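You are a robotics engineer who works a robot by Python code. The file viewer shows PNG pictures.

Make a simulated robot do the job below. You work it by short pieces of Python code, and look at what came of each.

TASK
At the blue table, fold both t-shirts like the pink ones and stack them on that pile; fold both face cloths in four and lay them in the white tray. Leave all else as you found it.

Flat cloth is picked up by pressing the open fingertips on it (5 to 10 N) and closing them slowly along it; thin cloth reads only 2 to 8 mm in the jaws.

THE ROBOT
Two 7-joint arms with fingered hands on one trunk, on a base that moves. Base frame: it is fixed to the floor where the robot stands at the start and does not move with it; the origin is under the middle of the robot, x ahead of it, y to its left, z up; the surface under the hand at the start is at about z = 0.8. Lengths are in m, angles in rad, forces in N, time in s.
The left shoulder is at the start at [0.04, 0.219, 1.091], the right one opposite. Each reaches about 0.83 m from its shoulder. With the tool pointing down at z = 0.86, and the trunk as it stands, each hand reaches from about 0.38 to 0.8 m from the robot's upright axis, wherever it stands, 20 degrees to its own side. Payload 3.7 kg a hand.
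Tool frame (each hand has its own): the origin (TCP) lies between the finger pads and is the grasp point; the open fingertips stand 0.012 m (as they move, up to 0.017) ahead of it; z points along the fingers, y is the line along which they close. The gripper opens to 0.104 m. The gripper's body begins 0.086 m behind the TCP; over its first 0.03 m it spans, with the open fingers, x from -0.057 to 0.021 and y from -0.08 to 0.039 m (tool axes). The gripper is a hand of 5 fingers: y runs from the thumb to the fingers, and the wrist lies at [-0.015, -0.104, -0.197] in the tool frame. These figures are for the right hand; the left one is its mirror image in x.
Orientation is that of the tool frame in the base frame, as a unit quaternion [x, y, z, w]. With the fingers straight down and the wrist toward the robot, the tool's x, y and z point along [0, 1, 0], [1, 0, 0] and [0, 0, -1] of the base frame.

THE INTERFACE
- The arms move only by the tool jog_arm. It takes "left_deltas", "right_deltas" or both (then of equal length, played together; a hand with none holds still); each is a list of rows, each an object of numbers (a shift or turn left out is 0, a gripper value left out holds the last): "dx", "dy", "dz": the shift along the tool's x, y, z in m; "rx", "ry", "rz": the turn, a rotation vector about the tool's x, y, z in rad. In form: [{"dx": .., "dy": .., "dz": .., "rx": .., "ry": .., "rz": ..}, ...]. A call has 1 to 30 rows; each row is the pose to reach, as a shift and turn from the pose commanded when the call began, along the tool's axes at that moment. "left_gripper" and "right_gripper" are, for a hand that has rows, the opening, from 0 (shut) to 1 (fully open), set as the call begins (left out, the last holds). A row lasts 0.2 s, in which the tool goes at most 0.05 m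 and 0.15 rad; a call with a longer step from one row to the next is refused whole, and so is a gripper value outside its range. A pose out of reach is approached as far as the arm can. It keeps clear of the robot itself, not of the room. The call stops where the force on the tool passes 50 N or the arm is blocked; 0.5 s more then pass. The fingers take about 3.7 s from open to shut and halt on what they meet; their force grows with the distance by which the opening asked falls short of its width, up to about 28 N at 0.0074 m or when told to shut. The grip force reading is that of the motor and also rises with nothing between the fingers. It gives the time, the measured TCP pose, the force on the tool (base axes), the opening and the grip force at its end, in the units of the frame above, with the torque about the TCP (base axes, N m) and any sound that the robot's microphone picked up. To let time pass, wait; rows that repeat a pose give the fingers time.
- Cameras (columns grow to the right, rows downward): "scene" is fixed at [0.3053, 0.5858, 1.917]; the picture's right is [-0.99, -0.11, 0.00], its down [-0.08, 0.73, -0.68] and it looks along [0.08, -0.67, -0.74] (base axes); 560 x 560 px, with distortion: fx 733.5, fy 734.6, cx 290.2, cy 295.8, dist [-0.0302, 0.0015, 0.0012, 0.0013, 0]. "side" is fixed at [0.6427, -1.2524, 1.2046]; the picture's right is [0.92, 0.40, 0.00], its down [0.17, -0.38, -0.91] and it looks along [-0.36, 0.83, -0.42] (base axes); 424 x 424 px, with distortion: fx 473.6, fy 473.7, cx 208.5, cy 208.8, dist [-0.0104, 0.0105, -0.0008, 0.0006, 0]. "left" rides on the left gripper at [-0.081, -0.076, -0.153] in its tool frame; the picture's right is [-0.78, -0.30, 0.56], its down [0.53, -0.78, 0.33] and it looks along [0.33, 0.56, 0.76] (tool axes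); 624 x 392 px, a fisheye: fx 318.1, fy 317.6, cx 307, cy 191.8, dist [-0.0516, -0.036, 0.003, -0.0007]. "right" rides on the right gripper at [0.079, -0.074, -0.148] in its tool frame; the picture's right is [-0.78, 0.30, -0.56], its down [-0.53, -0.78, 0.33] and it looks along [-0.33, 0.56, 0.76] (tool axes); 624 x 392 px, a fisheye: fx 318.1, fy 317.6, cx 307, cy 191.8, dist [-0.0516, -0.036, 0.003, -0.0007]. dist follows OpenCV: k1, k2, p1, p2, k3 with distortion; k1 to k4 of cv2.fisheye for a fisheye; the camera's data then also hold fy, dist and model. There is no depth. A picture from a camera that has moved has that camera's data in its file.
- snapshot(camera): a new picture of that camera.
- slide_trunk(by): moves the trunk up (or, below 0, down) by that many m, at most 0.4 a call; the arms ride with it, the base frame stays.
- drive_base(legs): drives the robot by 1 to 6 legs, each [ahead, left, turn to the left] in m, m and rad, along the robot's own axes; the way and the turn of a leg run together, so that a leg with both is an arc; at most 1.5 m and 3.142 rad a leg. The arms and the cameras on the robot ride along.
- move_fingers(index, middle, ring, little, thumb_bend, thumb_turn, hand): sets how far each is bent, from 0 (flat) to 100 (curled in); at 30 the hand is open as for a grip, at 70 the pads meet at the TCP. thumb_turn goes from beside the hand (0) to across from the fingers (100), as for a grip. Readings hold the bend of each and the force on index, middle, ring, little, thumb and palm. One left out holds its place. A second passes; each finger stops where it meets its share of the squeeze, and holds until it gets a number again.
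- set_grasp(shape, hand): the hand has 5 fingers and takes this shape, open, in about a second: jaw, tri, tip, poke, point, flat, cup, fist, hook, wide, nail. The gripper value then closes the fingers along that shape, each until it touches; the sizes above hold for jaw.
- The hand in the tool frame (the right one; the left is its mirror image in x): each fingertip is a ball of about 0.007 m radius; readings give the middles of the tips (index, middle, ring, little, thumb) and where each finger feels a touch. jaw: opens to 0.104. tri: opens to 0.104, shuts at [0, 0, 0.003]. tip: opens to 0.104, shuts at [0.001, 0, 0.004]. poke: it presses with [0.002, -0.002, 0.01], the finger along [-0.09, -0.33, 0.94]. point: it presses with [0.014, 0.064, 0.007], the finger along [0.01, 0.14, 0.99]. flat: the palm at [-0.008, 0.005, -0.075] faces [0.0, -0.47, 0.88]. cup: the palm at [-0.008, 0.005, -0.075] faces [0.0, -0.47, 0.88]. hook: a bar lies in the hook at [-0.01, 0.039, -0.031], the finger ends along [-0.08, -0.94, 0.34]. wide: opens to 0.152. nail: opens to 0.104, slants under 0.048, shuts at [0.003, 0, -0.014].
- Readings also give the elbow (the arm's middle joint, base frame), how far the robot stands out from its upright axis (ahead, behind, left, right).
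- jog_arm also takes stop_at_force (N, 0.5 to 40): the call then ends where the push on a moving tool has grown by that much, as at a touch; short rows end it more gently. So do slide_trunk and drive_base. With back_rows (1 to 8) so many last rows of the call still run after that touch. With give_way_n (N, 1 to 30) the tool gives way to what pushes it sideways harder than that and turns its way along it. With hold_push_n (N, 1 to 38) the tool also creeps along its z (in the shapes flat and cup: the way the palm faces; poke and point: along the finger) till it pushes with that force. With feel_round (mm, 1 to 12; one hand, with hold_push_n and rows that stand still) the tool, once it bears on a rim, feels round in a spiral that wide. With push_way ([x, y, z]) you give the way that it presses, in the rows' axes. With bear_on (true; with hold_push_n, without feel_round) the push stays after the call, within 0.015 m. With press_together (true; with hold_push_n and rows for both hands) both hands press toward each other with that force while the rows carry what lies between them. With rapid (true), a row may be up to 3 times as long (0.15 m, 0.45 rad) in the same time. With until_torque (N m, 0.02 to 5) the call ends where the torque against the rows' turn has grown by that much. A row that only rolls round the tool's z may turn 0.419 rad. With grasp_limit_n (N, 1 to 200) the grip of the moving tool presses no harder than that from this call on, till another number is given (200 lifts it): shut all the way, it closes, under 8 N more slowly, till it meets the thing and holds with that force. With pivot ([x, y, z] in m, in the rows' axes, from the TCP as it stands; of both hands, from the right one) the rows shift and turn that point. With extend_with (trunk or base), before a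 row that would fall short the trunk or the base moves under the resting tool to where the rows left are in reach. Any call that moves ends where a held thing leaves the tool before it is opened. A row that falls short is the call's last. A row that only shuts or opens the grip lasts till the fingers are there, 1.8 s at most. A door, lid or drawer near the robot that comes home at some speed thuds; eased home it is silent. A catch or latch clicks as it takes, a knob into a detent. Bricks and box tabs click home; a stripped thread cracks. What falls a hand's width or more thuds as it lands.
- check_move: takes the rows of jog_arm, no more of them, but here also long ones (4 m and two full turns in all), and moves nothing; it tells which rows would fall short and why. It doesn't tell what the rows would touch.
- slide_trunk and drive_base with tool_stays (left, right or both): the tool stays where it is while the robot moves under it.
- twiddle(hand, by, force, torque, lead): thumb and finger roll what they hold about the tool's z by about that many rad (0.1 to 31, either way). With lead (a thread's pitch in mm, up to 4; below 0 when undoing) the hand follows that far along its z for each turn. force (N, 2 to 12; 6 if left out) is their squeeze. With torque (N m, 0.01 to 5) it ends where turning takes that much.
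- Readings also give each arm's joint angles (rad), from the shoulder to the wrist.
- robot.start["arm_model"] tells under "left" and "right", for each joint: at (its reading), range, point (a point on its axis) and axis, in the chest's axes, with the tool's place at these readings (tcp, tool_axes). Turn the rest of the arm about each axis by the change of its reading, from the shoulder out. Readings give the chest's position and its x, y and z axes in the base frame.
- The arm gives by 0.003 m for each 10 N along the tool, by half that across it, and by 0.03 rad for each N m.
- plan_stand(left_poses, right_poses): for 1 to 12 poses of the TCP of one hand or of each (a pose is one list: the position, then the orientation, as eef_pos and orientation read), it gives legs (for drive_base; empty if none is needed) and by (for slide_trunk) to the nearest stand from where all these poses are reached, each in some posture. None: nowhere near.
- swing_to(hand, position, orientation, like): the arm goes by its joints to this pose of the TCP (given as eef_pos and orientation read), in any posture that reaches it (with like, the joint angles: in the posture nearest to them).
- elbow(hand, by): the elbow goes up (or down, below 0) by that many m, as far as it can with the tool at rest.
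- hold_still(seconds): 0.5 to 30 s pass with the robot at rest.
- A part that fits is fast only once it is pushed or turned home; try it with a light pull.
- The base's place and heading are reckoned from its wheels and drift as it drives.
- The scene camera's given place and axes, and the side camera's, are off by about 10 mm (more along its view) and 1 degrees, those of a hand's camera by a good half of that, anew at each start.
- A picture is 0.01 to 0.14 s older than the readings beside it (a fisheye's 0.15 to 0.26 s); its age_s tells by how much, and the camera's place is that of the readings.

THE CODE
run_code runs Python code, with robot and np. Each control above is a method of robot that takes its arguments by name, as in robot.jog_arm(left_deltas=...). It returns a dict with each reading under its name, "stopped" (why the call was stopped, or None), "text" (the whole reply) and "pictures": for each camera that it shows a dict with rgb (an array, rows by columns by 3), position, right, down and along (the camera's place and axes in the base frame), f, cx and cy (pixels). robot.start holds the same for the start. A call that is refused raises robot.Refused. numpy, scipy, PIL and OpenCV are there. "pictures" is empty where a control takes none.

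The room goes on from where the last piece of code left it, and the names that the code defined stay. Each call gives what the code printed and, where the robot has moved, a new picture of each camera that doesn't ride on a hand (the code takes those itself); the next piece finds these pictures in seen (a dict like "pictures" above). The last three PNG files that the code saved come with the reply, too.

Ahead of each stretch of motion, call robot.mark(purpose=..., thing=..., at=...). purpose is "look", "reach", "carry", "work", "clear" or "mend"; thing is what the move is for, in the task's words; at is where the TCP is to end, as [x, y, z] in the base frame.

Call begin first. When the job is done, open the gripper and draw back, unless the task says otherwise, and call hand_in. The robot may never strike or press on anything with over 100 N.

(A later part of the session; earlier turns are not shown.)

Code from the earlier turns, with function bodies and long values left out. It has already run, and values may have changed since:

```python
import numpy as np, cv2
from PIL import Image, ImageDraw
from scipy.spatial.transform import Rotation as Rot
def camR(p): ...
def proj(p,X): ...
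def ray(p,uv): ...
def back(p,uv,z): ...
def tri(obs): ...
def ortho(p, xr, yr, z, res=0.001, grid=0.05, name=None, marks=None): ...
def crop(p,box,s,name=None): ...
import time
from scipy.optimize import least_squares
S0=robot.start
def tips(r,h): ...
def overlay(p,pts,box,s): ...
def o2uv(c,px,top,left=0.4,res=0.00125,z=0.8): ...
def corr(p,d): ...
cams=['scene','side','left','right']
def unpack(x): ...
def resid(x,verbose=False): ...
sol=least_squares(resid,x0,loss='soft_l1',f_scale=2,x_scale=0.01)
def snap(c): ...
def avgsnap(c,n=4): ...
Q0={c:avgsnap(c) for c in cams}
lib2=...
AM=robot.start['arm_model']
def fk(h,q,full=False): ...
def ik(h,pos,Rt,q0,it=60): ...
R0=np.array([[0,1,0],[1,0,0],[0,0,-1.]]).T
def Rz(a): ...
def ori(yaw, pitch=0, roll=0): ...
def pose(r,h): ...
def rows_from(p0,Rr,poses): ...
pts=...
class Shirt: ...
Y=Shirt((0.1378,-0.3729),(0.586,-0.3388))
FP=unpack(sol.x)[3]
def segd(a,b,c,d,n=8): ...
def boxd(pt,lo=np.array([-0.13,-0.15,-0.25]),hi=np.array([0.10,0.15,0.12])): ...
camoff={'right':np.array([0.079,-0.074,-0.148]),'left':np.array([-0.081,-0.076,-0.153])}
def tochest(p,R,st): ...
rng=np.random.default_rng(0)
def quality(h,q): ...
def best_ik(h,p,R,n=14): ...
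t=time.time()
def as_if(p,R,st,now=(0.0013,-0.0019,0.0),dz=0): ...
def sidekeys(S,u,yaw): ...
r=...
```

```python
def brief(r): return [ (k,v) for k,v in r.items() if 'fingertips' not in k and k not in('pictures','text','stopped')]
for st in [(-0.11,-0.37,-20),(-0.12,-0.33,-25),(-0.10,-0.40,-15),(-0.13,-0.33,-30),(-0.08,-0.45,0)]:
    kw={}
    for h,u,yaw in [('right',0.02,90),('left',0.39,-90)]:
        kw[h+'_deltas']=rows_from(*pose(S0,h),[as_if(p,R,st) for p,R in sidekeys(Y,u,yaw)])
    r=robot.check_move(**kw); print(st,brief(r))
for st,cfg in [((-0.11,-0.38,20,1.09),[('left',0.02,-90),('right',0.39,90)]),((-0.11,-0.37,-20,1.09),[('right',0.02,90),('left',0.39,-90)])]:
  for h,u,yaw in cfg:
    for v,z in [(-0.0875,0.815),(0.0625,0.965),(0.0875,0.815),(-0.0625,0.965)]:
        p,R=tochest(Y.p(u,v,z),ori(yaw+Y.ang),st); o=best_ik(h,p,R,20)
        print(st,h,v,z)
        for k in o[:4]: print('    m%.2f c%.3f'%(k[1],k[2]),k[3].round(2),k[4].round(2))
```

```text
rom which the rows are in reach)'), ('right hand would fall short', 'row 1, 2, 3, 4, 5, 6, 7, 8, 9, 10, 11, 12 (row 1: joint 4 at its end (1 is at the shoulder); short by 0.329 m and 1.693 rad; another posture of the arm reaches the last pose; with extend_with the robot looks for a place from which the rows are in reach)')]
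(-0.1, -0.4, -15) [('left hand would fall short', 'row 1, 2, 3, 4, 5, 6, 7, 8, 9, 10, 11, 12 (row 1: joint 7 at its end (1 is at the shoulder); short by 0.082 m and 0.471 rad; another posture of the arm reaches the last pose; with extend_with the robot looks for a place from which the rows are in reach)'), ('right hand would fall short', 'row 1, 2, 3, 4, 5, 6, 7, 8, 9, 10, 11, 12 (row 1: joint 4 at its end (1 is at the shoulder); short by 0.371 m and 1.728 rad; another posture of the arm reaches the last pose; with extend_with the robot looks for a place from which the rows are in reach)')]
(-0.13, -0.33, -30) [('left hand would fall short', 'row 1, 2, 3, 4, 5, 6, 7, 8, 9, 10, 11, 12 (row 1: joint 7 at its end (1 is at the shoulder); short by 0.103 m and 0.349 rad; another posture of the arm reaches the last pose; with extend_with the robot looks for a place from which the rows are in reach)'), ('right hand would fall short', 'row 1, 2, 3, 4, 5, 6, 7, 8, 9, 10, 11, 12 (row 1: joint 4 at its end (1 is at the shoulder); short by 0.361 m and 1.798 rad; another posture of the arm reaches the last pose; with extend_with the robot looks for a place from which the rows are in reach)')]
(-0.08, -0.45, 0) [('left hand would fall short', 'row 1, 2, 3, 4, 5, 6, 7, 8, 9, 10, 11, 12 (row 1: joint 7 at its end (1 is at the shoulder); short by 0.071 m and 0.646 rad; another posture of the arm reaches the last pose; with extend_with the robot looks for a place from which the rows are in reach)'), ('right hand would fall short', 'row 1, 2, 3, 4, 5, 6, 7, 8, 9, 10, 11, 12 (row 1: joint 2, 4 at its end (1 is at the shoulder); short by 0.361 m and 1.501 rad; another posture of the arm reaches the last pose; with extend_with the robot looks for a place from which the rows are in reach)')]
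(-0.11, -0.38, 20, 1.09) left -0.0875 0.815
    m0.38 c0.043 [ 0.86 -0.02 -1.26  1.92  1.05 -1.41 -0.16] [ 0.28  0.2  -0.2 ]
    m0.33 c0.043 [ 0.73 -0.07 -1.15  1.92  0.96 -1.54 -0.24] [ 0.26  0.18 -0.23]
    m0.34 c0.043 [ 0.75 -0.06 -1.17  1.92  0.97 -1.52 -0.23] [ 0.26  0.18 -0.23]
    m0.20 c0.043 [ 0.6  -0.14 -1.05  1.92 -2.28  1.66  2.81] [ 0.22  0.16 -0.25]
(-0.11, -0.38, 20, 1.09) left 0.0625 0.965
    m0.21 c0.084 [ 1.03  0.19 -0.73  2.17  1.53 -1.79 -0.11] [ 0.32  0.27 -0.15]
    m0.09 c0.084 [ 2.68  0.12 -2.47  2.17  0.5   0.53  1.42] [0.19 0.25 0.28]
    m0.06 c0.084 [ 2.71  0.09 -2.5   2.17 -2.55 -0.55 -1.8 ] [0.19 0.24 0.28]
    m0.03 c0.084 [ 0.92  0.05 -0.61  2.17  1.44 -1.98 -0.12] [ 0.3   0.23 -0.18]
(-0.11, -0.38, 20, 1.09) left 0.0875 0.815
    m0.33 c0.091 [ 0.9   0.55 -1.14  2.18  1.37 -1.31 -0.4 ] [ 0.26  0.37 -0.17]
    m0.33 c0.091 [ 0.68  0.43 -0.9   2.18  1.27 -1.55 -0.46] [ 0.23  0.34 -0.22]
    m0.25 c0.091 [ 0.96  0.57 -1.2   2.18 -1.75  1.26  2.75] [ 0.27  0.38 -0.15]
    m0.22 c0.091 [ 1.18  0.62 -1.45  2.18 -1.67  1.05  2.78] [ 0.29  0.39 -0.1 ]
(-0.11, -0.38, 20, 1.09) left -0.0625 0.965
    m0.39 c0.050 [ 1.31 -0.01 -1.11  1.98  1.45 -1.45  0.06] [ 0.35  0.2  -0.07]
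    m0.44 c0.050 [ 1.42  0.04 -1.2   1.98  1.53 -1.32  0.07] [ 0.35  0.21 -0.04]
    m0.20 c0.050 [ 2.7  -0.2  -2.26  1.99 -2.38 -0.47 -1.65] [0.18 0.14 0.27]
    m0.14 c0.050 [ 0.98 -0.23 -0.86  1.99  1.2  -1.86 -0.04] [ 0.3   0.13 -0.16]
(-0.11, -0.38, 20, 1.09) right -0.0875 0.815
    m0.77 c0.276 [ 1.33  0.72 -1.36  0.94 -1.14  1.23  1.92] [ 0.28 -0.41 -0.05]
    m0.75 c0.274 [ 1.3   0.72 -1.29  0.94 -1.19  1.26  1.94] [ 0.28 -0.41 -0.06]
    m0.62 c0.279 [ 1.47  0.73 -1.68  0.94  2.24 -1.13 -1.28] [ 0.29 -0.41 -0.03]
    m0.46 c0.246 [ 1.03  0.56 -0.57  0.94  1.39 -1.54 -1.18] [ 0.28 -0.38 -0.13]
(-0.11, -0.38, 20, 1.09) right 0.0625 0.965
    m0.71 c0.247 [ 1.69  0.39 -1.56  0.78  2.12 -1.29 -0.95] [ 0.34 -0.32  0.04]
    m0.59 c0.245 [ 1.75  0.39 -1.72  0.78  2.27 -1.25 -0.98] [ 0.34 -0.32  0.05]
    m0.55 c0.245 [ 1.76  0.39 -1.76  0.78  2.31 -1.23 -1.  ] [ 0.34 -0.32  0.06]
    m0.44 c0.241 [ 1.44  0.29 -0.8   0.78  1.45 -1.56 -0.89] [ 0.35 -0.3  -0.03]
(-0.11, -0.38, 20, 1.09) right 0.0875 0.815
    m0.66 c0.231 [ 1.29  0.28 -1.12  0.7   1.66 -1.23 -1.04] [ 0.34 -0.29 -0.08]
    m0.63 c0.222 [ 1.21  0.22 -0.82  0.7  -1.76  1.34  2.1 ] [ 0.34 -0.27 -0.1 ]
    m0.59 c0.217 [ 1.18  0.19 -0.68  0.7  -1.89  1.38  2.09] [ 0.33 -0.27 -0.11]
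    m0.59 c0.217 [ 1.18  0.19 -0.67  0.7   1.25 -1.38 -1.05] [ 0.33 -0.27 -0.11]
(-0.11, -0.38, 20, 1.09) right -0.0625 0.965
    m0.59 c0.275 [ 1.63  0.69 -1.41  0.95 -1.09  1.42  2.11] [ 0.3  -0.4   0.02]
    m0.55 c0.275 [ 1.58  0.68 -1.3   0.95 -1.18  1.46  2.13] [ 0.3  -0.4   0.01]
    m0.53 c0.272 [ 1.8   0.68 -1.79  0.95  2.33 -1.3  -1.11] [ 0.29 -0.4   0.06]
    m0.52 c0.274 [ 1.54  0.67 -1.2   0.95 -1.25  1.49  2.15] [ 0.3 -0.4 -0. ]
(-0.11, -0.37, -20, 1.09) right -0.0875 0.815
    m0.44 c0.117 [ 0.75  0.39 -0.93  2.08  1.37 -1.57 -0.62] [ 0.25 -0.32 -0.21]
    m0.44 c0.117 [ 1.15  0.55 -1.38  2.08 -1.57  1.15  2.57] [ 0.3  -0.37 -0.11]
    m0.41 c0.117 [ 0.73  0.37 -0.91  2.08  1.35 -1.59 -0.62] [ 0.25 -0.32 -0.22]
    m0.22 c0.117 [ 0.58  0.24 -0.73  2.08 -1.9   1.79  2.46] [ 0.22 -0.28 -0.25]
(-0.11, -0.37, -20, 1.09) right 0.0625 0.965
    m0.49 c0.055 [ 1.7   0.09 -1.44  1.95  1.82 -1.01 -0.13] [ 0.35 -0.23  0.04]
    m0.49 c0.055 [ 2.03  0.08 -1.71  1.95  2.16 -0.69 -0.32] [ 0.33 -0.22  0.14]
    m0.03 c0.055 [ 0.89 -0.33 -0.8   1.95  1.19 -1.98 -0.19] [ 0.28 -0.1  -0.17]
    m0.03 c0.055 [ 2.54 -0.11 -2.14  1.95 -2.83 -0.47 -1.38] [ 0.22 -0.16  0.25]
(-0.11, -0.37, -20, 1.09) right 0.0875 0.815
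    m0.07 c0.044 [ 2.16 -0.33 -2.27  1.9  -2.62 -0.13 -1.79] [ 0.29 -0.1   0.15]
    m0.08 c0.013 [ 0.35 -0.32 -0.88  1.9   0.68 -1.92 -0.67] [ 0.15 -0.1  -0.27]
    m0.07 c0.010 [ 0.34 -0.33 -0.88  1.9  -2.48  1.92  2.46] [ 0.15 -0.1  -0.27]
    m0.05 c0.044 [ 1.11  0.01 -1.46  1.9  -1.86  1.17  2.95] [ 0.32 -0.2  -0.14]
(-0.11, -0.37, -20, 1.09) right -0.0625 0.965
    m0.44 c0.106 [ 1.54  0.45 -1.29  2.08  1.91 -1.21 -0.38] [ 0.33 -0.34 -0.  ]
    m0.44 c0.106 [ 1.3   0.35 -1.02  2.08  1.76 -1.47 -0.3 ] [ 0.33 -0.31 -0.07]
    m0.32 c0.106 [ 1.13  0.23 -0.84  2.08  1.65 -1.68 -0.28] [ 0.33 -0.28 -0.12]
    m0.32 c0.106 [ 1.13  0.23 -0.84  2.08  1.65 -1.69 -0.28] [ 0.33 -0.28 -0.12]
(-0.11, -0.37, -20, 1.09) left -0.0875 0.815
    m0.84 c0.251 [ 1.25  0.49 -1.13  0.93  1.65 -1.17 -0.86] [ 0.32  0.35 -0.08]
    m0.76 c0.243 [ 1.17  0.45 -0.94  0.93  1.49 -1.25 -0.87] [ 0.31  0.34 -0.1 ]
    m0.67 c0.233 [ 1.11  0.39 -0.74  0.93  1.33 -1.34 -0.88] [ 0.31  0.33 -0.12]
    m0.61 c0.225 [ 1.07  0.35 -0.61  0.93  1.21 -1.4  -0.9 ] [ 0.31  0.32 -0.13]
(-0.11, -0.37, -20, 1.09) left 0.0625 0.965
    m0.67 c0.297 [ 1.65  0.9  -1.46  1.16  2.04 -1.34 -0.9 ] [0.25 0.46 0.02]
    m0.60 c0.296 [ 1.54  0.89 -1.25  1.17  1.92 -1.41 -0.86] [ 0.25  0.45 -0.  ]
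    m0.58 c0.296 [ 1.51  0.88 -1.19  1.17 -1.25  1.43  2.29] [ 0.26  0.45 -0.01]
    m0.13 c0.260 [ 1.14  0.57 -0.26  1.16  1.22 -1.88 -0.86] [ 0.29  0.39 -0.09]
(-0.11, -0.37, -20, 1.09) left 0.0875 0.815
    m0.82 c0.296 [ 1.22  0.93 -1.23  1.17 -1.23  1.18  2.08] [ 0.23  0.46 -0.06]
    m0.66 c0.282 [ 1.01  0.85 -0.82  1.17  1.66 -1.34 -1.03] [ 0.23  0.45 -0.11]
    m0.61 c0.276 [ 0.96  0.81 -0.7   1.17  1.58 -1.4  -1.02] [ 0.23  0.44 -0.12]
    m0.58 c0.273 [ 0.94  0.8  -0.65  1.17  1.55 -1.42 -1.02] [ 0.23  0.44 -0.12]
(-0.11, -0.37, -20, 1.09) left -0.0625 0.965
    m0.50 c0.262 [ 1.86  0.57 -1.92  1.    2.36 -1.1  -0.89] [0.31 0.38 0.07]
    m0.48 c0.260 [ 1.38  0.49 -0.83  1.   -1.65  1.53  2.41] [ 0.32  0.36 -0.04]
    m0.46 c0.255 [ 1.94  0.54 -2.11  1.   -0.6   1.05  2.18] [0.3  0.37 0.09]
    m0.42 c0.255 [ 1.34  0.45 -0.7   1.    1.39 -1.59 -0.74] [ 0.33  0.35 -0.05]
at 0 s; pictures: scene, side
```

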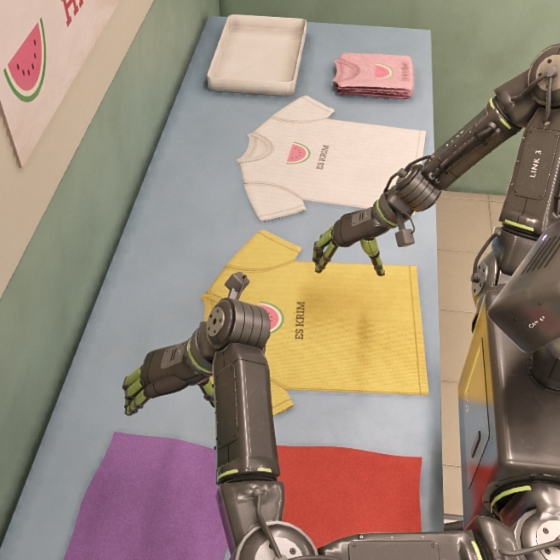

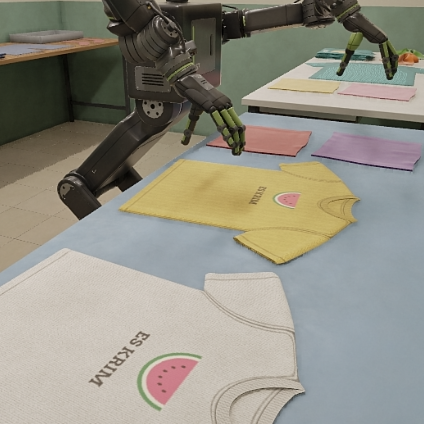

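```python
lib3=r'''
from scipy.spatial.transform import Slerp
from scipy.interpolate import PchipInterpolator
LAST=robot.start
LOG=[]
def keep(r,show=True):
    global LAST
    if 'left_eef_pos' in r: LAST=r; LOG.append({k:v for k,v in r.items() if k!='pictures'})
    if show: status(r)
    return r
def status(r):
    print('t %.1f stopped %s base %s chest z %.3f'%(r['time_s'],r['stopped'],np.array(r['robot x, y, heading']),r['chest position'][2]))
    for h in ('left','right'):
        print('  %-5s p %s F %s w %.4f gf %.1f ff %s el %s q %s'%(h,np.array(r[h+'_eef_pos']),np.array(r[h+'_ft_force']).round(1),r[h+'_grip_width'],r[h+'_grip_force'],np.array(r[h+'_finger forces']).round(1),np.array(r[h+'_elbow']).round(2),np.array(r[h+'_joint angles']).round(2)))
def leg_to(x,y,th_deg):
    bx,by,b=LAST['robot x, y, heading']; t=np.radians(th_deg)-b
    d=Rz(-b)[:2,:2]@np.array([x-bx,y-by])
    M=np.eye(2) if abs(t)<1e-4 else np.array([[np.sin(t),-(1-np.cos(t))],[1-np.cos(t),np.sin(t)]])/t
    a=np.linalg.solve(M,d); return [float(a[0]),float(a[1]),float(t)]
def path(ways,step=0.035,rstep=0.12,ease=True,nmin=2,start=None):
    """ways: {hand:[(p,R),...]} of equal length -> {hand:[poses]} on one smooth timing"""
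    hs=list(ways); W={h:[(start or {}).get(h) or pose(LAST,h)]+[(np.asarray(p,float),R) for p,R in ways[h]] for h in hs}
    n=len(W[hs[0]]); cost=np.zeros(n-1)
    for h in hs:
        for i in range(n-1):
            a,b=W[h][i],W[h][i+1]
            cost[i]=max(cost[i],np.linalg.norm(b[0]-a[0])/step,Rot.from_matrix(a[1].T@b[1]).magnitude()/rstep,1e-3)
    T=np.r_[0,np.cumsum(cost)]; N=max(nmin,int(np.ceil(T[-1]))+(1 if ease else 0))
    while True:
        w=np.ones(N)
        if ease and N>=3: w[0]=w[-1]=0.5
        ts=np.clip(np.cumsum(w)/w.sum()*T[-1],0,T[-1]); out={}; ok=True
        for h in hs:
            ps=PchipInterpolator(T,np.array([a[0] for a in W[h]]))(ts)
            Rs=Slerp(T,Rot.from_matrix(np.array([a[1] for a in W[h]])))(ts).as_matrix()
            out[h]=list(zip(ps,Rs)); pr=W[h][0]
            for a in out[h]:
                if np.linalg.norm(a[0]-pr[0])>0.049 or Rot.from_matrix(pr[1].T@a[1]).magnitude()>0.147: ok=False
                pr=a
        if ok: return out
        N+=1
def kwrows(pp): return {h+'_deltas':rows_from(*pose(LAST,h),pp[h]) for h in pp}
def check(pp):
    pp={h:(v if len(v)<=30 else [v[int(i)] for i in np.linspace(0,len(v)-1,30)]) for h,v in pp.items()}
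    r=robot.check_move(**kwrows(pp)); return [(k,v) for k,v in r.items() if 'fingertips' not in k and k not in('pictures','text','stopped')]
def go(pp,grip=None,show=True,force=False,**kw):
    if not force:
        c=check(pp)
        if any('short' in k for k,v in c): raise RuntimeError(str(c))
    n=len(next(iter(pp.values())))
    parts=[(0,n)] if n<=30 else [(0,n//2),(n//2,n)]
    for a,b in parts:
        k=kwrows({h:v[a:b] for h,v in pp.items()})
        for h,g in (grip or {}).items(): k[h+'_gripper']=float(g)
        r=keep(robot.jog_arm(**k,**kw),False)
        if r['stopped']: break
    if show: status(r)
    return r
def quat(R): return [float(a) for a in Rot.from_matrix(R).as_quat()]
def L(p): return [round(float(a),4) for a in p]
'''
open('/workdir/lib3.py','w').write(lib3); exec(lib3)
leg=leg_to(-0.11,-0.41,20); print(leg)
robot.mark(purpose='reach',thing='yellow t-shirt',at=L(Y.p(0.39,-0.0875,0.812)))
r=keep(robot.drive_base(legs=[leg])); print(r['text'])
```

```text
[-0.18139445441808585, -0.3845222334540266, 0.3490658503988659]
t 3.2 stopped None base [-0.1067 -0.4013  0.338 ] chest z 1.090
  left  p [ 0.3913 -0.227   1.0138] F [0.1 0.1 0.1] w 0.1037 gf 0.1 ff [0.  0.1 0.1 0.  0.  0. ] el [ 0.12 -0.02  1.14] q [ 1.73  0.28 -1.38  1.6  -2.04  1.63 -1.87]
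  right p [ 0.2959 -0.682   0.9169] F [ 0.   0.  -0.2] w 0.1037 gf 0.1 ff [0.  0.  0.1 0.  0.  0. ] el [ 0.02 -0.79  1.34] q [ 0.23  2.54 -0.84  2.46  0.79 -0.06  1.37]
time_s: 3.2
left_eef_pos: [0.3913, -0.227, 1.0138]
left_orientation: [0.575, 0.818, 0.001, 0.0]
left_ft_force: [0.1, 0.1, 0.1]
left_moment: [0.0, 0.0, 0.01]
left_grip_width: 0.1037
left_grip_force: 0.1
left_shape: jaw
left_bend: [30.0, 30.0, 30.0, 30.0, 30.0, 97.0]
left_finger forces: [0.0, 0.1, 0.1, 0.0, 0.0, 0.0]
left_fingertips: [[-0.0053, 0.0575, 0.003], [0.011, 0.0589, 0.0038], [0.0281, 0.0597, 0.0006], [0.0438, 0.0565, -0.0192], [0.0006, -0.0596, 0.0024]]
left_joint angles: [1.726, 0.279, -1.379, 1.604, -2.042, 1.632, -1.871]
left_elbow: [0.12, -0.016, 1.143]
right_eef_pos: [0.2959, -0.682, 0.9169]
right_orientation: [0.58, 0.815, 0.0, 0.002]
right_ft_force: [0.0, 0.0, -0.2]
right_moment: [0.0, 0.0, 0.01]
right_grip_width: 0.1037
right_grip_force: 0.1
right_shape: jaw
right_bend: [30.0, 30.0, 30.0, 30.0, 30.0, 97.0]
right_finger forces: [0.0, 0.0, 0.1, 0.0, 0.0, 0.0]
right_fingertips: [[0.0055, 0.0583, 0.0024], [-0.0114, 0.0583, 0.0042], [-0.028, 0.0593, -0.0001], [-0.0438, 0.0568, -0.0195], [-0.0004, -0.0586, 0.0021]]
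right_joint angles: [0.227, 2.541, -0.838, 2.463, 0.787, -0.063, 1.368]
right_elbow: [0.0221, -0.7911, 1.3398]
trunk travel left (down, up): [-0.328, 0.144]
robot x, y, heading: [-0.1067, -0.4013, 0.338]
stands out: [0.6, 0.39, 0.35, 0.49]
chest position: [-0.109, -0.4031, 1.09]
chest axes: [[0.9435, 0.3313, -0.0009], [-0.3313, 0.9435, 0.0015], [0.0013, -0.0011, 1.0]]
at 3 s; pictures: scene, side
```

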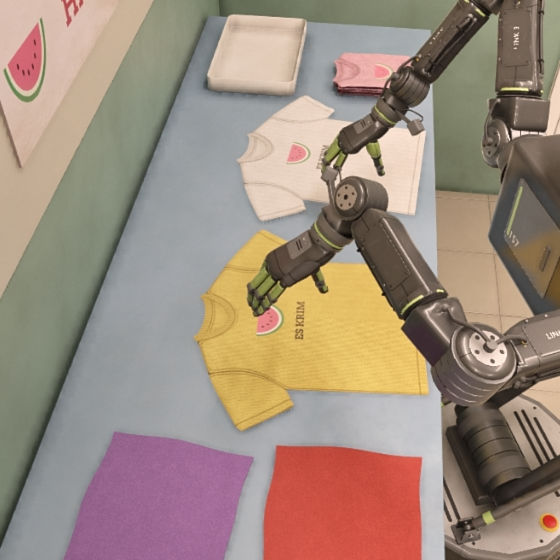

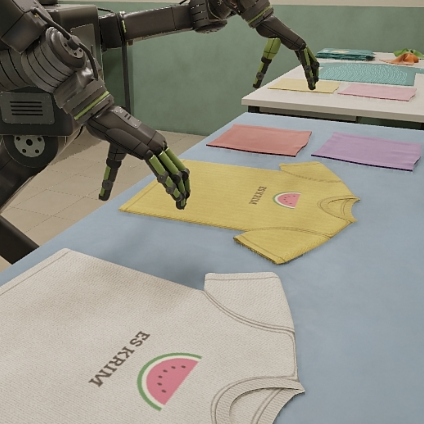

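```python
def tipview(name='t1.png',half=35,s=10,T=None):
    ims=[]
    for c in ['scene','side']:
        p=avgsnap(c,2); row=[]
        for h in ['left','right']:
            X=tips(LAST,h) if T is None else T(tips(LAST,h))
            uv=proj(p,X); m=uv.mean(0).round().astype(int); print(c,h,uv.round(1).tolist())
            row.append(overlay(p,X,(m[0]-half,m[1]-25,m[0]+half,m[1]+25),s))
        ims.append(np.hstack(row))
    Image.fromarray(np.vstack(ims)).save(name)
tipview(half=45,s=8)
Q1={c:avgsnap(c) for c in cams}
a=ortho(Q1['left'],(0.08,0.72),(-0.75,0.3),0.804,res=0.001); b=ortho(Q1['right'],(0.08,0.72),(-1.25,-0.2),0.804,res=0.001)
Image.fromarray(np.vstack([a,b])).save('a.png')
ortho(Q1['scene'],(0.08,0.72),(-1.2,0.2),0.804,res=0.001,name='b.png');
```

```text
scene left [[252.7, 299.9], [253.8, 307.5], [255.3, 314.0], [258.8, 312.9], [321.7, 290.8]]
scene right [[330.0, 180.9], [328.0, 176.7], [325.7, 170.5], [325.4, 158.8], [381.0, 172.2]]
side left [[312.1, 86.8], [311.6, 85.7], [311.1, 82.8], [309.5, 72.4], [257.2, 85.1]]
side right [[180.1, 196.6], [178.7, 202.2], [177.9, 204.2], [174.3, 196.1], [103.3, 195.6]]
at 3 s; pictures: t1.png, a.png, b.png
```

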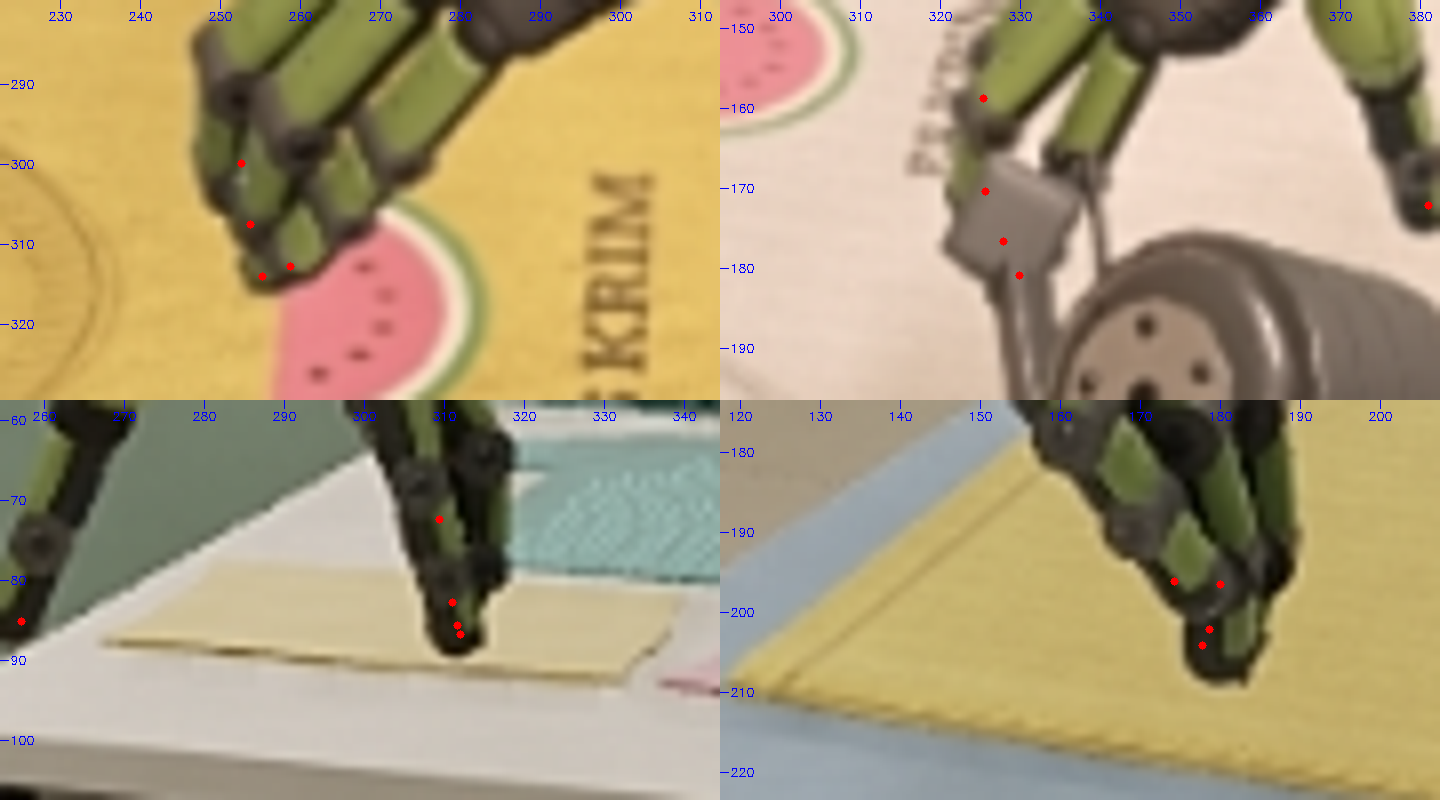

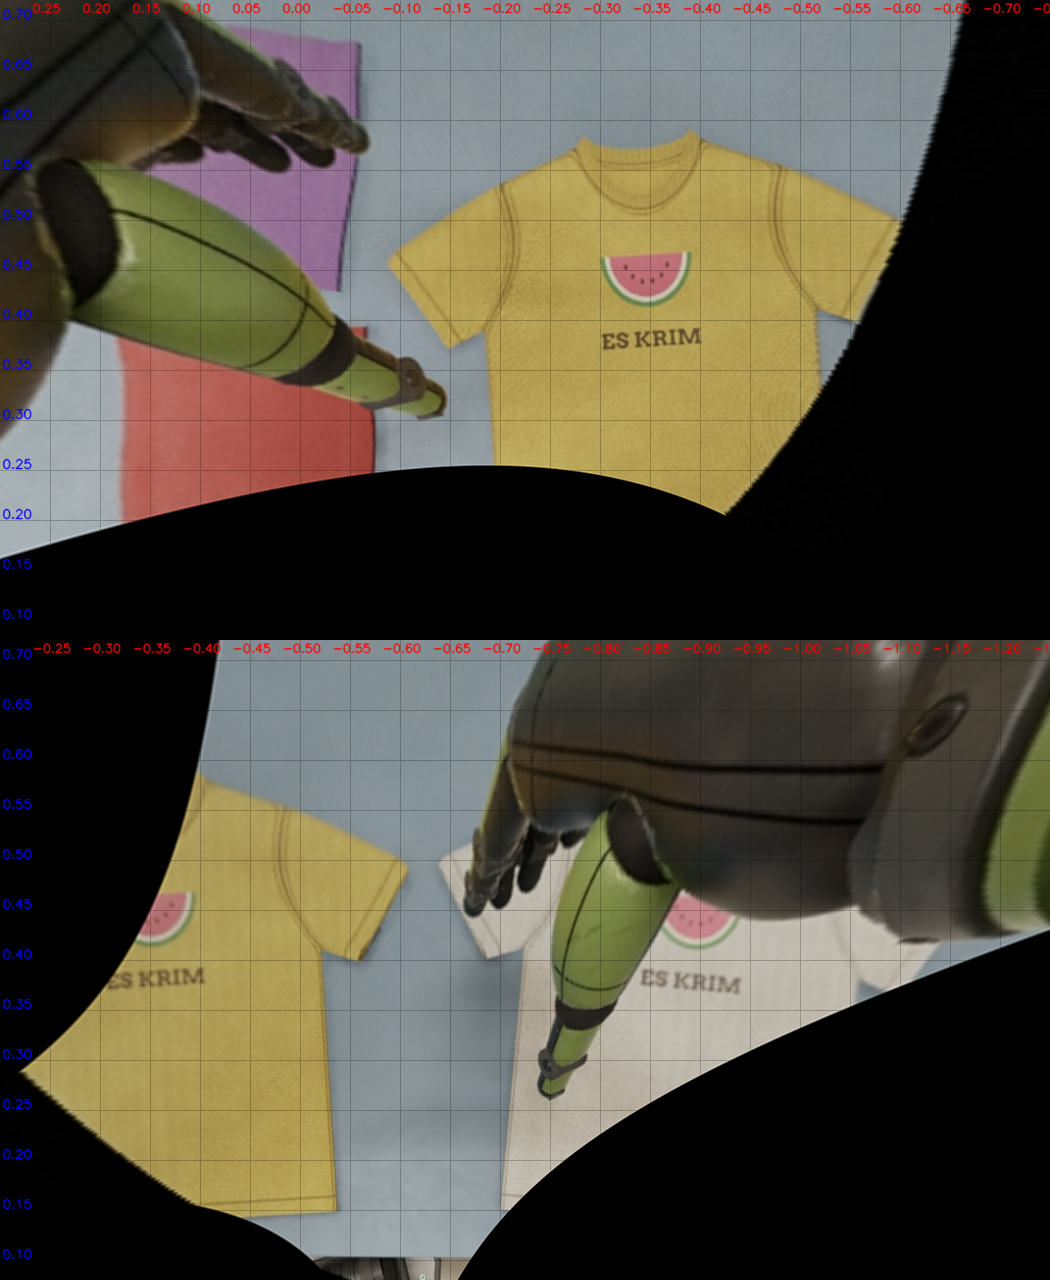

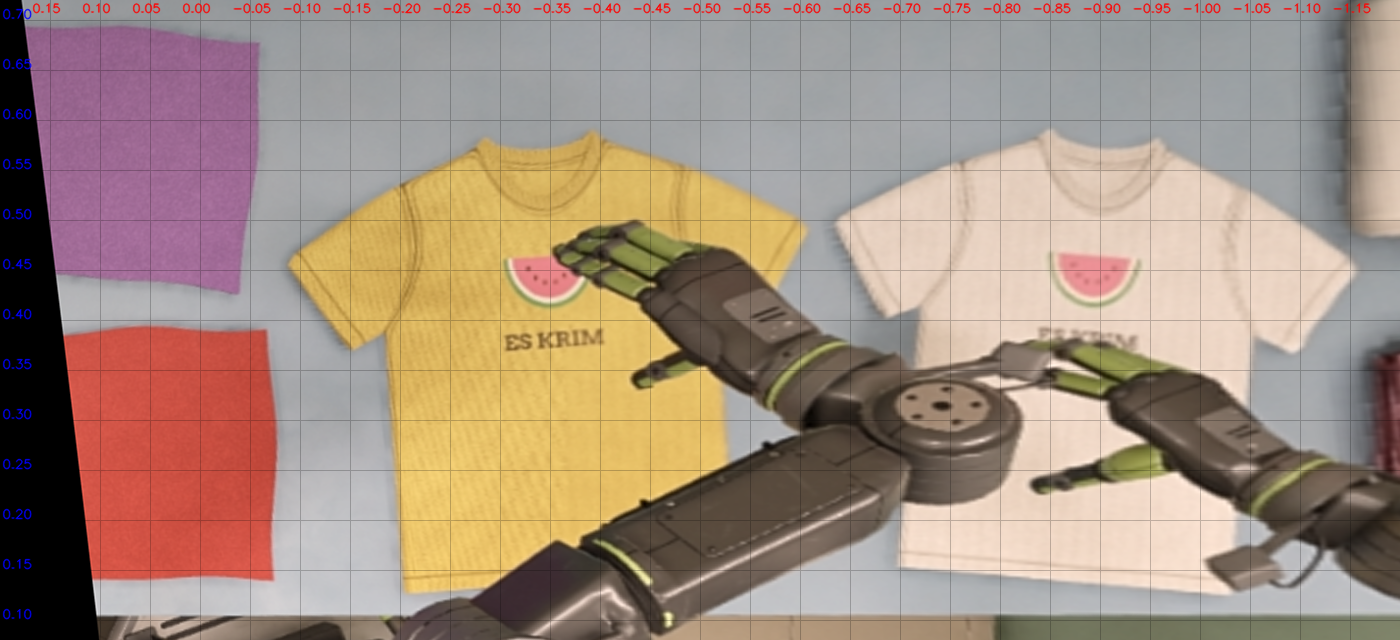

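```python
def chestT(r=None):
    r=r or LAST; return np.array(r['chest position']),np.array(r['chest axes']).T
print(chestT())
# which way the chest axes are listed
for h in ['left','right']:
    p,R=fk(h,LAST[h+'_joint angles']); c,M=chestT(); print(c+M@p,c+M.T@p,LAST[h+'_eef_pos'])
```

```text
(array([-0.109 , -0.4031,  1.09  ]), array([[ 0.9435, -0.3313,  0.0013],
       [ 0.3313,  0.9435, -0.0011],
       [-0.0009,  0.0015,  1.    ]]))
[ 0.3898 -0.2265  1.0141] [ 0.3908 -0.5774  1.0153] [0.3913, -0.227, 1.0138]
[ 0.2948 -0.6812  0.9186] [ 0.0325 -0.8731  0.9203] [0.2959, -0.682, 0.9169]
at 3 s; pictures: none, as the robot has not moved
```

```python
def ikw(h,p,R,q0,elz=None):
    c,M=chestT(); pc,Rc=M.T@(np.asarray(p)-c),M.T@R; rg=np.array(AM[h]['range'])
    def f(q):
        a,B,pts,_=fk(h,q,True); r=list((a-pc)*100)+list(Rot.from_matrix(B.T@Rc).as_rotvec()*30)+list((q-q0)*0.01)
        if elz is not None: r.append(((c+M@pts[3])[2]-elz)*5)
        return np.array(r)
    q0=np.clip(np.array(q0,float),rg[:,0]+0.02,rg[:,1]-0.02)
    s=least_squares(f,q0,bounds=(rg[:,0],rg[:,1])); a,B,pts,_=fk(h,s.x,True)
    return s.x,np.linalg.norm(a-pc),c+M@pts[3]
RL=ori(-90+Y.ang); RR=ori(90+Y.ang); w=0.0875
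for v,z in [(-w,0.90),(-w,0.812),(-w+0.15,0.962),(w,0.812),(w-0.15,0.962)]:
    for elz in [1.02,1.10,1.16]:
        q,e,el=ikw('left',Y.p(0.02,v,z),RL,[1.3,0.1,-1.4,1.9,1.5,-1.0,-0.2],elz); print(v,z,q.round(2),round(e,4),el.round(2))
qL,_,_=ikw('left',Y.p(0.02,-w,0.90),RL,[1.3,0.1,-1.4,1.9,1.5,-1.0,-0.2],1.08)
c,M=chestT()
for s in np.linspace(0,1,11):
    q=(1-s)*np.array(LAST['left_joint angles'])+s*qL; a,B,pts,_=fk('left',q,True); print((c+M@a).round(3),(M@B[:,2]).round(2),(c+M@(a+B@camoff['left'])).round(2))
```

```text
-0.0875 0.9 [ 1.33  0.09 -1.35  2.01  1.4  -1.2   0.05] 0.0 [ 0.14 -0.07  1.02]
-0.0875 0.9 [ 1.6   0.12 -1.57  2.01  1.55 -0.92  0.08] 0.0 [ 0.15 -0.06  1.1 ]
-0.0875 0.9 [ 1.8   0.1  -1.74  2.01  1.68 -0.7   0.07] 0.0 [ 0.14 -0.07  1.16]
-0.0875 0.812 [ 1.35  0.12 -1.66  1.98  1.3  -0.91  0.05] 0.0 [ 0.14 -0.06  1.02]
-0.0875 0.812 [ 1.62  0.07 -1.89  1.98  1.4  -0.62  0.14] 0.0 [ 0.15 -0.07  1.1 ]
-0.0875 0.812 [ 1.82 -0.02 -2.06  1.98  1.48 -0.39  0.2 ] 0.0 [ 0.15 -0.1   1.16]
0.0625 0.962 [ 1.28  0.5  -1.    2.2   1.73 -1.43 -0.17] 0.0 [0.07 0.04 1.02]
0.0625 0.962 [ 1.59  0.61 -1.33  2.2   1.88 -1.13 -0.25] 0.0 [0.06 0.06 1.1 ]
0.0625 0.962 [ 1.83  0.63 -1.6   2.2   2.02 -0.93 -0.34] 0.0 [0.04 0.07 1.16]
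0.0875 0.812 [ 1.29  0.71 -1.56  2.2   1.55 -0.95 -0.43] 0.0 [0.02 0.08 1.02]
0.0875 0.812 [ 1.63  0.66 -1.95  2.2   1.69 -0.66 -0.45] 0.0 [0.04 0.07 1.1 ]
0.0875 0.812 [ 1.87  0.56 -2.21  2.2   1.87 -0.43 -0.54] 0.0 [0.06 0.05 1.16]
-0.0625 0.962 [ 1.32  0.08 -1.11  2.04  1.5  -1.42  0.05] 0.0 [ 0.14 -0.07  1.02]
-0.0625 0.962 [ 1.59  0.18 -1.35  2.04  1.66 -1.12  0.05] 0.0 [ 0.14 -0.04  1.1 ]
-0.0625 0.962 [ 1.79  0.21 -1.53  2.04  1.8  -0.91  0.01] 0.0 [ 0.13 -0.04  1.16]
[ 0.39  -0.227  1.014] [-0.  0. -1.] [ 0.35 -0.33  1.17]
[ 0.343 -0.337  0.997] [-0.19 -0.42 -0.89] [ 0.33 -0.36  1.18]
[ 0.285 -0.429  1.023] [-0.38 -0.75 -0.54] [ 0.32 -0.37  1.2 ]
[ 0.243 -0.491  1.079] [-0.42 -0.9  -0.07] [ 0.33 -0.37  1.2 ]
[ 0.235 -0.522  1.14 ] [-0.22 -0.9   0.37] [ 0.34 -0.37  1.17]
[ 0.26  -0.531  1.177] [ 0.17 -0.8   0.57] [ 0.33 -0.36  1.12]
[ 0.3   -0.53   1.169] [ 0.59 -0.67  0.46] [ 0.3  -0.37  1.07]
[ 0.326 -0.523  1.116] [ 0.84 -0.53  0.07] [ 0.25 -0.38  1.03]
[ 0.315 -0.513  1.034] [ 0.81 -0.4  -0.44] [ 0.18 -0.38  1.02]
[ 0.257 -0.493  0.953] [ 0.48 -0.23 -0.85] [ 0.12 -0.39  1.03]
[ 0.164 -0.459  0.9  ] [ 0.  0. -1.] [ 0.08 -0.39  1.05]
at 3 s; pictures: none, as the robot has not moved
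```

```python
robot.mark(purpose='reach',thing='yellow t-shirt, hem at the right fold line',at=L(Y.p(0.02,-w,0.815)))
r=keep(robot.swing_to(hand='left',position=L(Y.p(0.02,-w,0.89)),orientation=quat(RL),like=[float(a) for a in qL]))
ways={'left':[(Y.p(0.02,-w,0.87),RL),(Y.p(0.02,-w,0.835),RL)],'right':[(Y.p(0.33,-w-0.06,0.895),ori(75)),(Y.p(0.39,-w,0.835),RR)]}
pp=path(ways); print(len(pp['left']),check(pp))
full={'left':[pp['left'][-1]]+sidekeys(Y,0.02,-90)[1:],'right':[pp['right'][-1]]+sidekeys(Y,0.39,90)[1:]}
print(check(full))
```

```text
t 8.9 stopped None base [-0.1068 -0.4013  0.338 ] chest z 1.090
  left  p [ 0.1649 -0.4591  0.8898] F [-0.1  0.4  0. ] w 0.1037 gf 0.1 ff [0.  0.  0.1 0.  0.  0. ] el [ 0.15 -0.06  1.07] q [ 1.5   0.12 -1.52  2.02  1.48 -0.99  0.08]
  right p [ 0.2956 -0.6822  0.9171] F [ 0.  -0.3 -0.2] w 0.1037 gf 0.1 ff [0.1 0.1 0.  0.  0.1 0. ] el [ 0.02 -0.79  1.34] q [ 0.23  2.54 -0.84  2.46  0.78 -0.06  1.38]
13 [('every row is in reach', '')]
[('every row is in reach', '')]
at 9 s; pictures: scene, side
```

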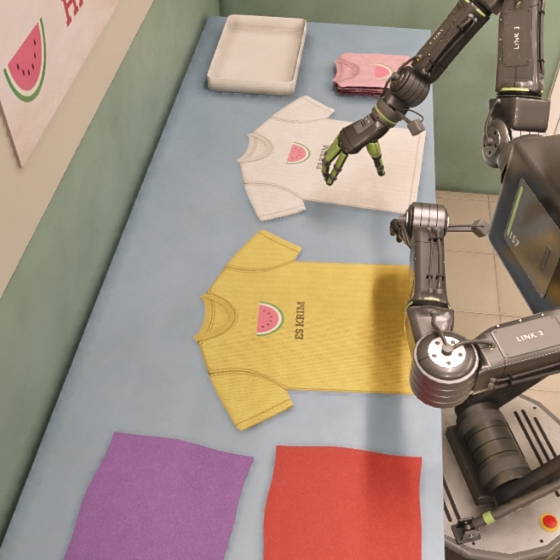

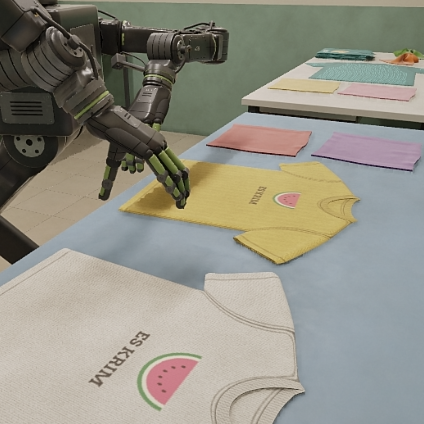

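```python
uN,uF=0.021,0.392
ways={'left':[(Y.p(uN,-w,0.87),RL),(Y.p(uN,-w,0.830),RL)],'right':[(Y.p(0.34,-w-0.05,0.89),ori(78)),(Y.p(uF,-w,0.830),RR)]}
robot.mark(purpose='reach',thing='yellow t-shirt, shoulder and hem on the right fold line',at=L(Y.p(uF,-w,0.818)))
r=go(path(ways),grip={'left':0.55,'right':0.55})
print(r['left_fingertips'],r['right_fingertips'])
def hands(name='h.png',s=1.6):
    ps=[avgsnap(c,2) for c in ['left','right']]
    Image.fromarray(np.vstack([crop(p,(0,0,624,392),s) for p in ps])).save(name); return ps
ps=hands()
tipview(half=45,s=8)
```

```text
t 14.1 stopped None base [-0.1068 -0.4013  0.338 ] chest z 1.090
  left  p [ 0.1657 -0.4578  0.8301] F [-0.2  0.2  0.1] w 0.0569 gf 0.0 ff [0.  0.  0.  0.1 0.  0.1] el [ 0.14 -0.06  1.03] q [ 1.39  0.13 -1.63  2.    1.34 -0.92  0.06]
  right p [ 0.535  -0.4296  0.8307] F [ 0.  -0.3  0.1] w 0.0563 gf 0.1 ff [0.  0.  0.1 0.1 0.  0. ] el [ 0.29 -0.65  0.98] q [ 1.11  0.54 -0.7   0.94  1.46 -1.5  -1.12]
[[-0.0056, 0.0361, 0.0036], [0.0105, 0.0347, 0.004], [0.0267, 0.0357, -0.0001], [0.0419, 0.0375, -0.0125], [0.0003, -0.036, 0.0031]] [[0.0059, 0.0364, 0.0039], [-0.0105, 0.0353, 0.0041], [-0.0264, 0.0368, 0.0], [-0.0418, 0.0382, -0.0129], [0.0005, -0.0357, 0.0024]]
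scene left [[411.2, 271.1], [403.4, 271.4], [395.8, 269.5], [389.0, 264.4], [410.7, 296.6]]
scene right [[230.2, 290.6], [222.2, 290.0], [214.2, 289.0], [206.0, 284.9], [230.8, 264.6]]
side left [[133.8, 192.0], [141.3, 193.0], [148.3, 192.4], [154.7, 188.0], [151.6, 179.8]]
side right [[323.8, 203.1], [332.5, 204.6], [341.3, 203.5], [350.6, 198.1], [322.6, 218.4]]
at 14 s; pictures: scene, side, h.png, t1.png
```

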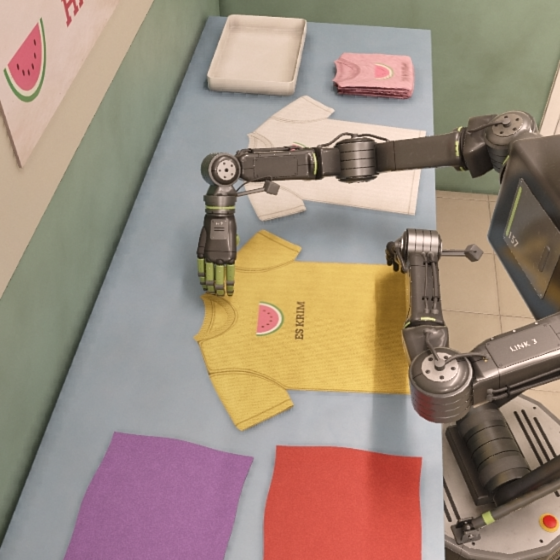

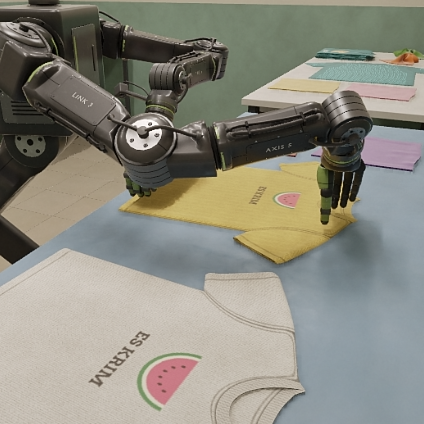

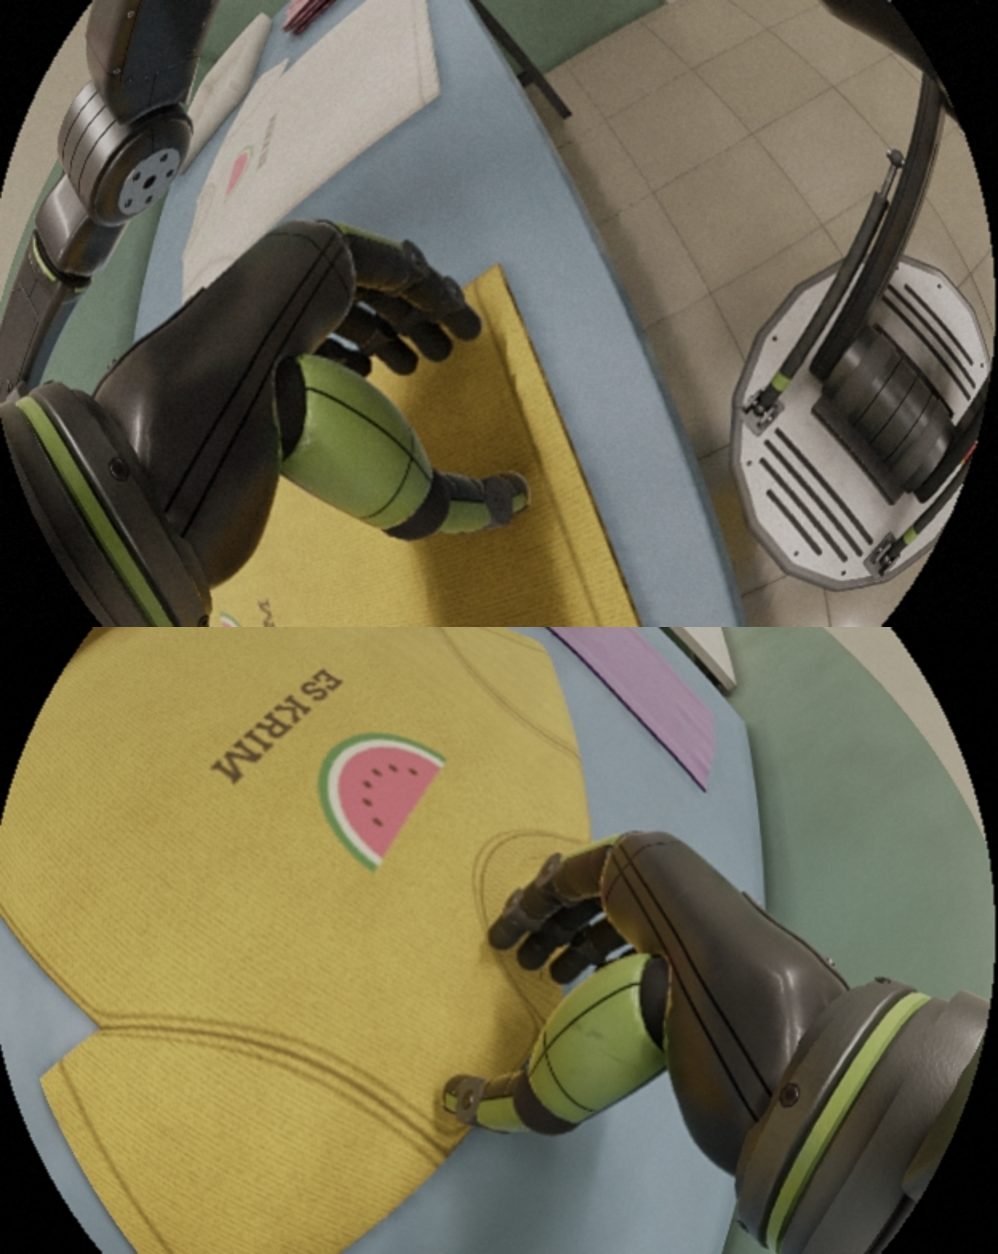

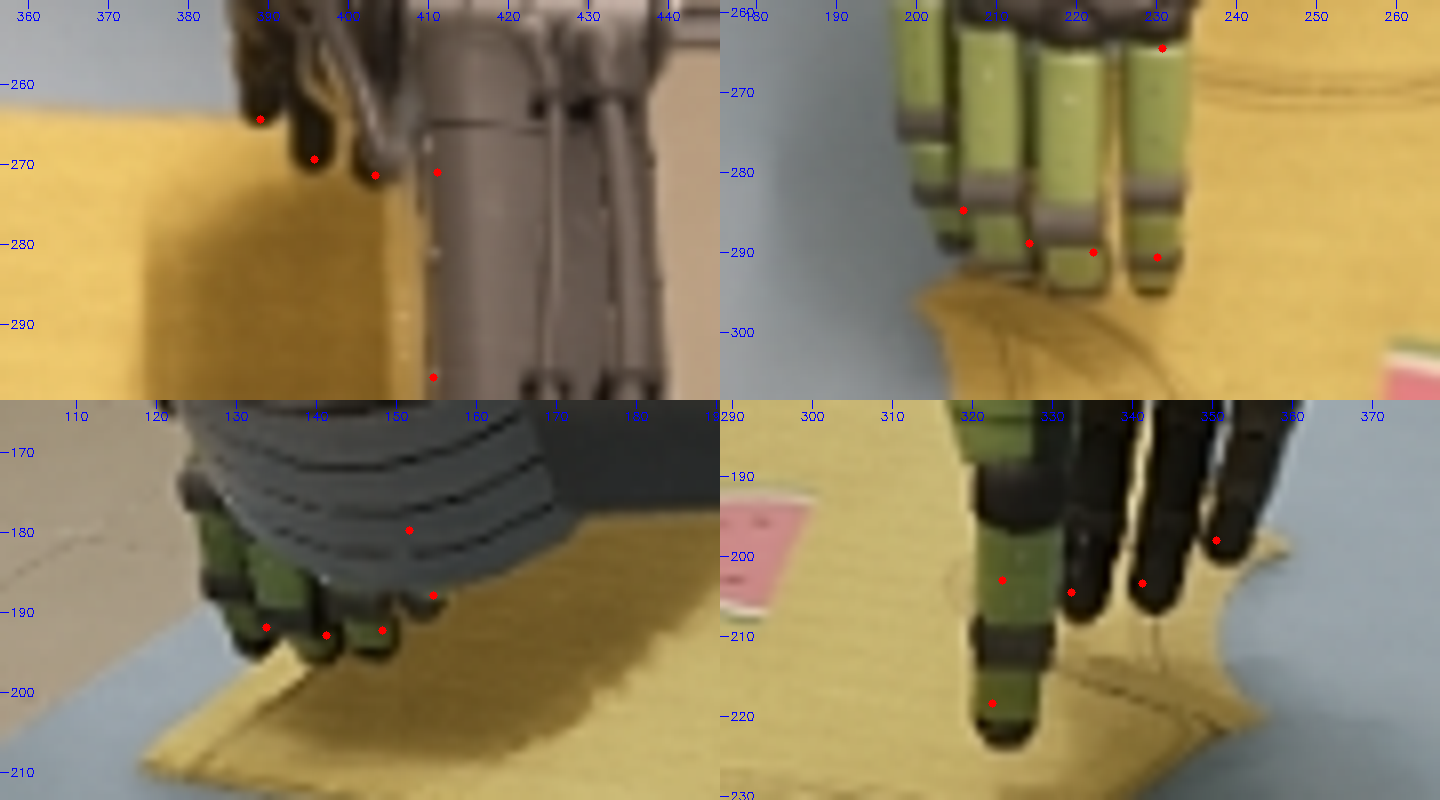

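```python
Z={}
def still(n): return [dict(dx=0.0) for i in range(n)]
r=keep(robot.jog_arm(left_deltas=still(8),right_deltas=still(8),hold_push_n=7)); print(r['text'][:400])
print(r['left_fingertips'],r['right_fingertips'])
```

```text
t 16.1 stopped None base [-0.1068 -0.4013  0.338 ] chest z 1.090
  left  p [ 0.1653 -0.4584  0.8114] F [0.2 0.4 7.8] w 0.0571 gf 0.1 ff [0.  0.  0.  0.  0.1 0. ] el [ 0.14 -0.06  1.02] q [ 1.35  0.13 -1.66  1.98  1.3  -0.9   0.04]
  right p [ 0.5353 -0.4295  0.8143] F [-0.5 -0.7  7.2] w 0.0567 gf 0.1 ff [0.  0.1 0.1 0.  0.  0. ] el [ 0.29 -0.65  0.97] q [ 1.09  0.53 -0.7   0.91  1.46 -1.48 -1.15]
time_s: 16.1
left_eef_pos: [0.1653, -0.4584, 0.8114]
left_orientation: [0.999, 0.037, 0.001, 0.003]
left_ft_force: [0.2, 0.4, 7.8]
left_mean force: [-0.15, 0.03, 1.49]
left_moment: [0.09, -0.04, 0.02]
left_grip_width: 0.0571
left_grip_force: 0.1
left_shape: jaw
left_bend: [48.0, 49.0, 48.0, 48.0, 48.0, 100.0]
left_finger forces: [0.0, 0.0, 0.0, 0.0, 0.1, 0.0]
left_fingertips: [[-0.0056, 0.0361, 0.
[[-0.0056, 0.0361, 0.0036], [0.0105, 0.0347, 0.004], [0.0267, 0.0357, -0.0001], [0.0419, 0.0375, -0.0125], [0.0003, -0.036, 0.0031]] [[0.0059, 0.0364, 0.0039], [-0.0105, 0.0353, 0.0041], [-0.0264, 0.0368, 0.0], [-0.0418, 0.0382, -0.0129], [0.0005, -0.0357, 0.0024]]
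at 16 s; pictures: scene, side
```

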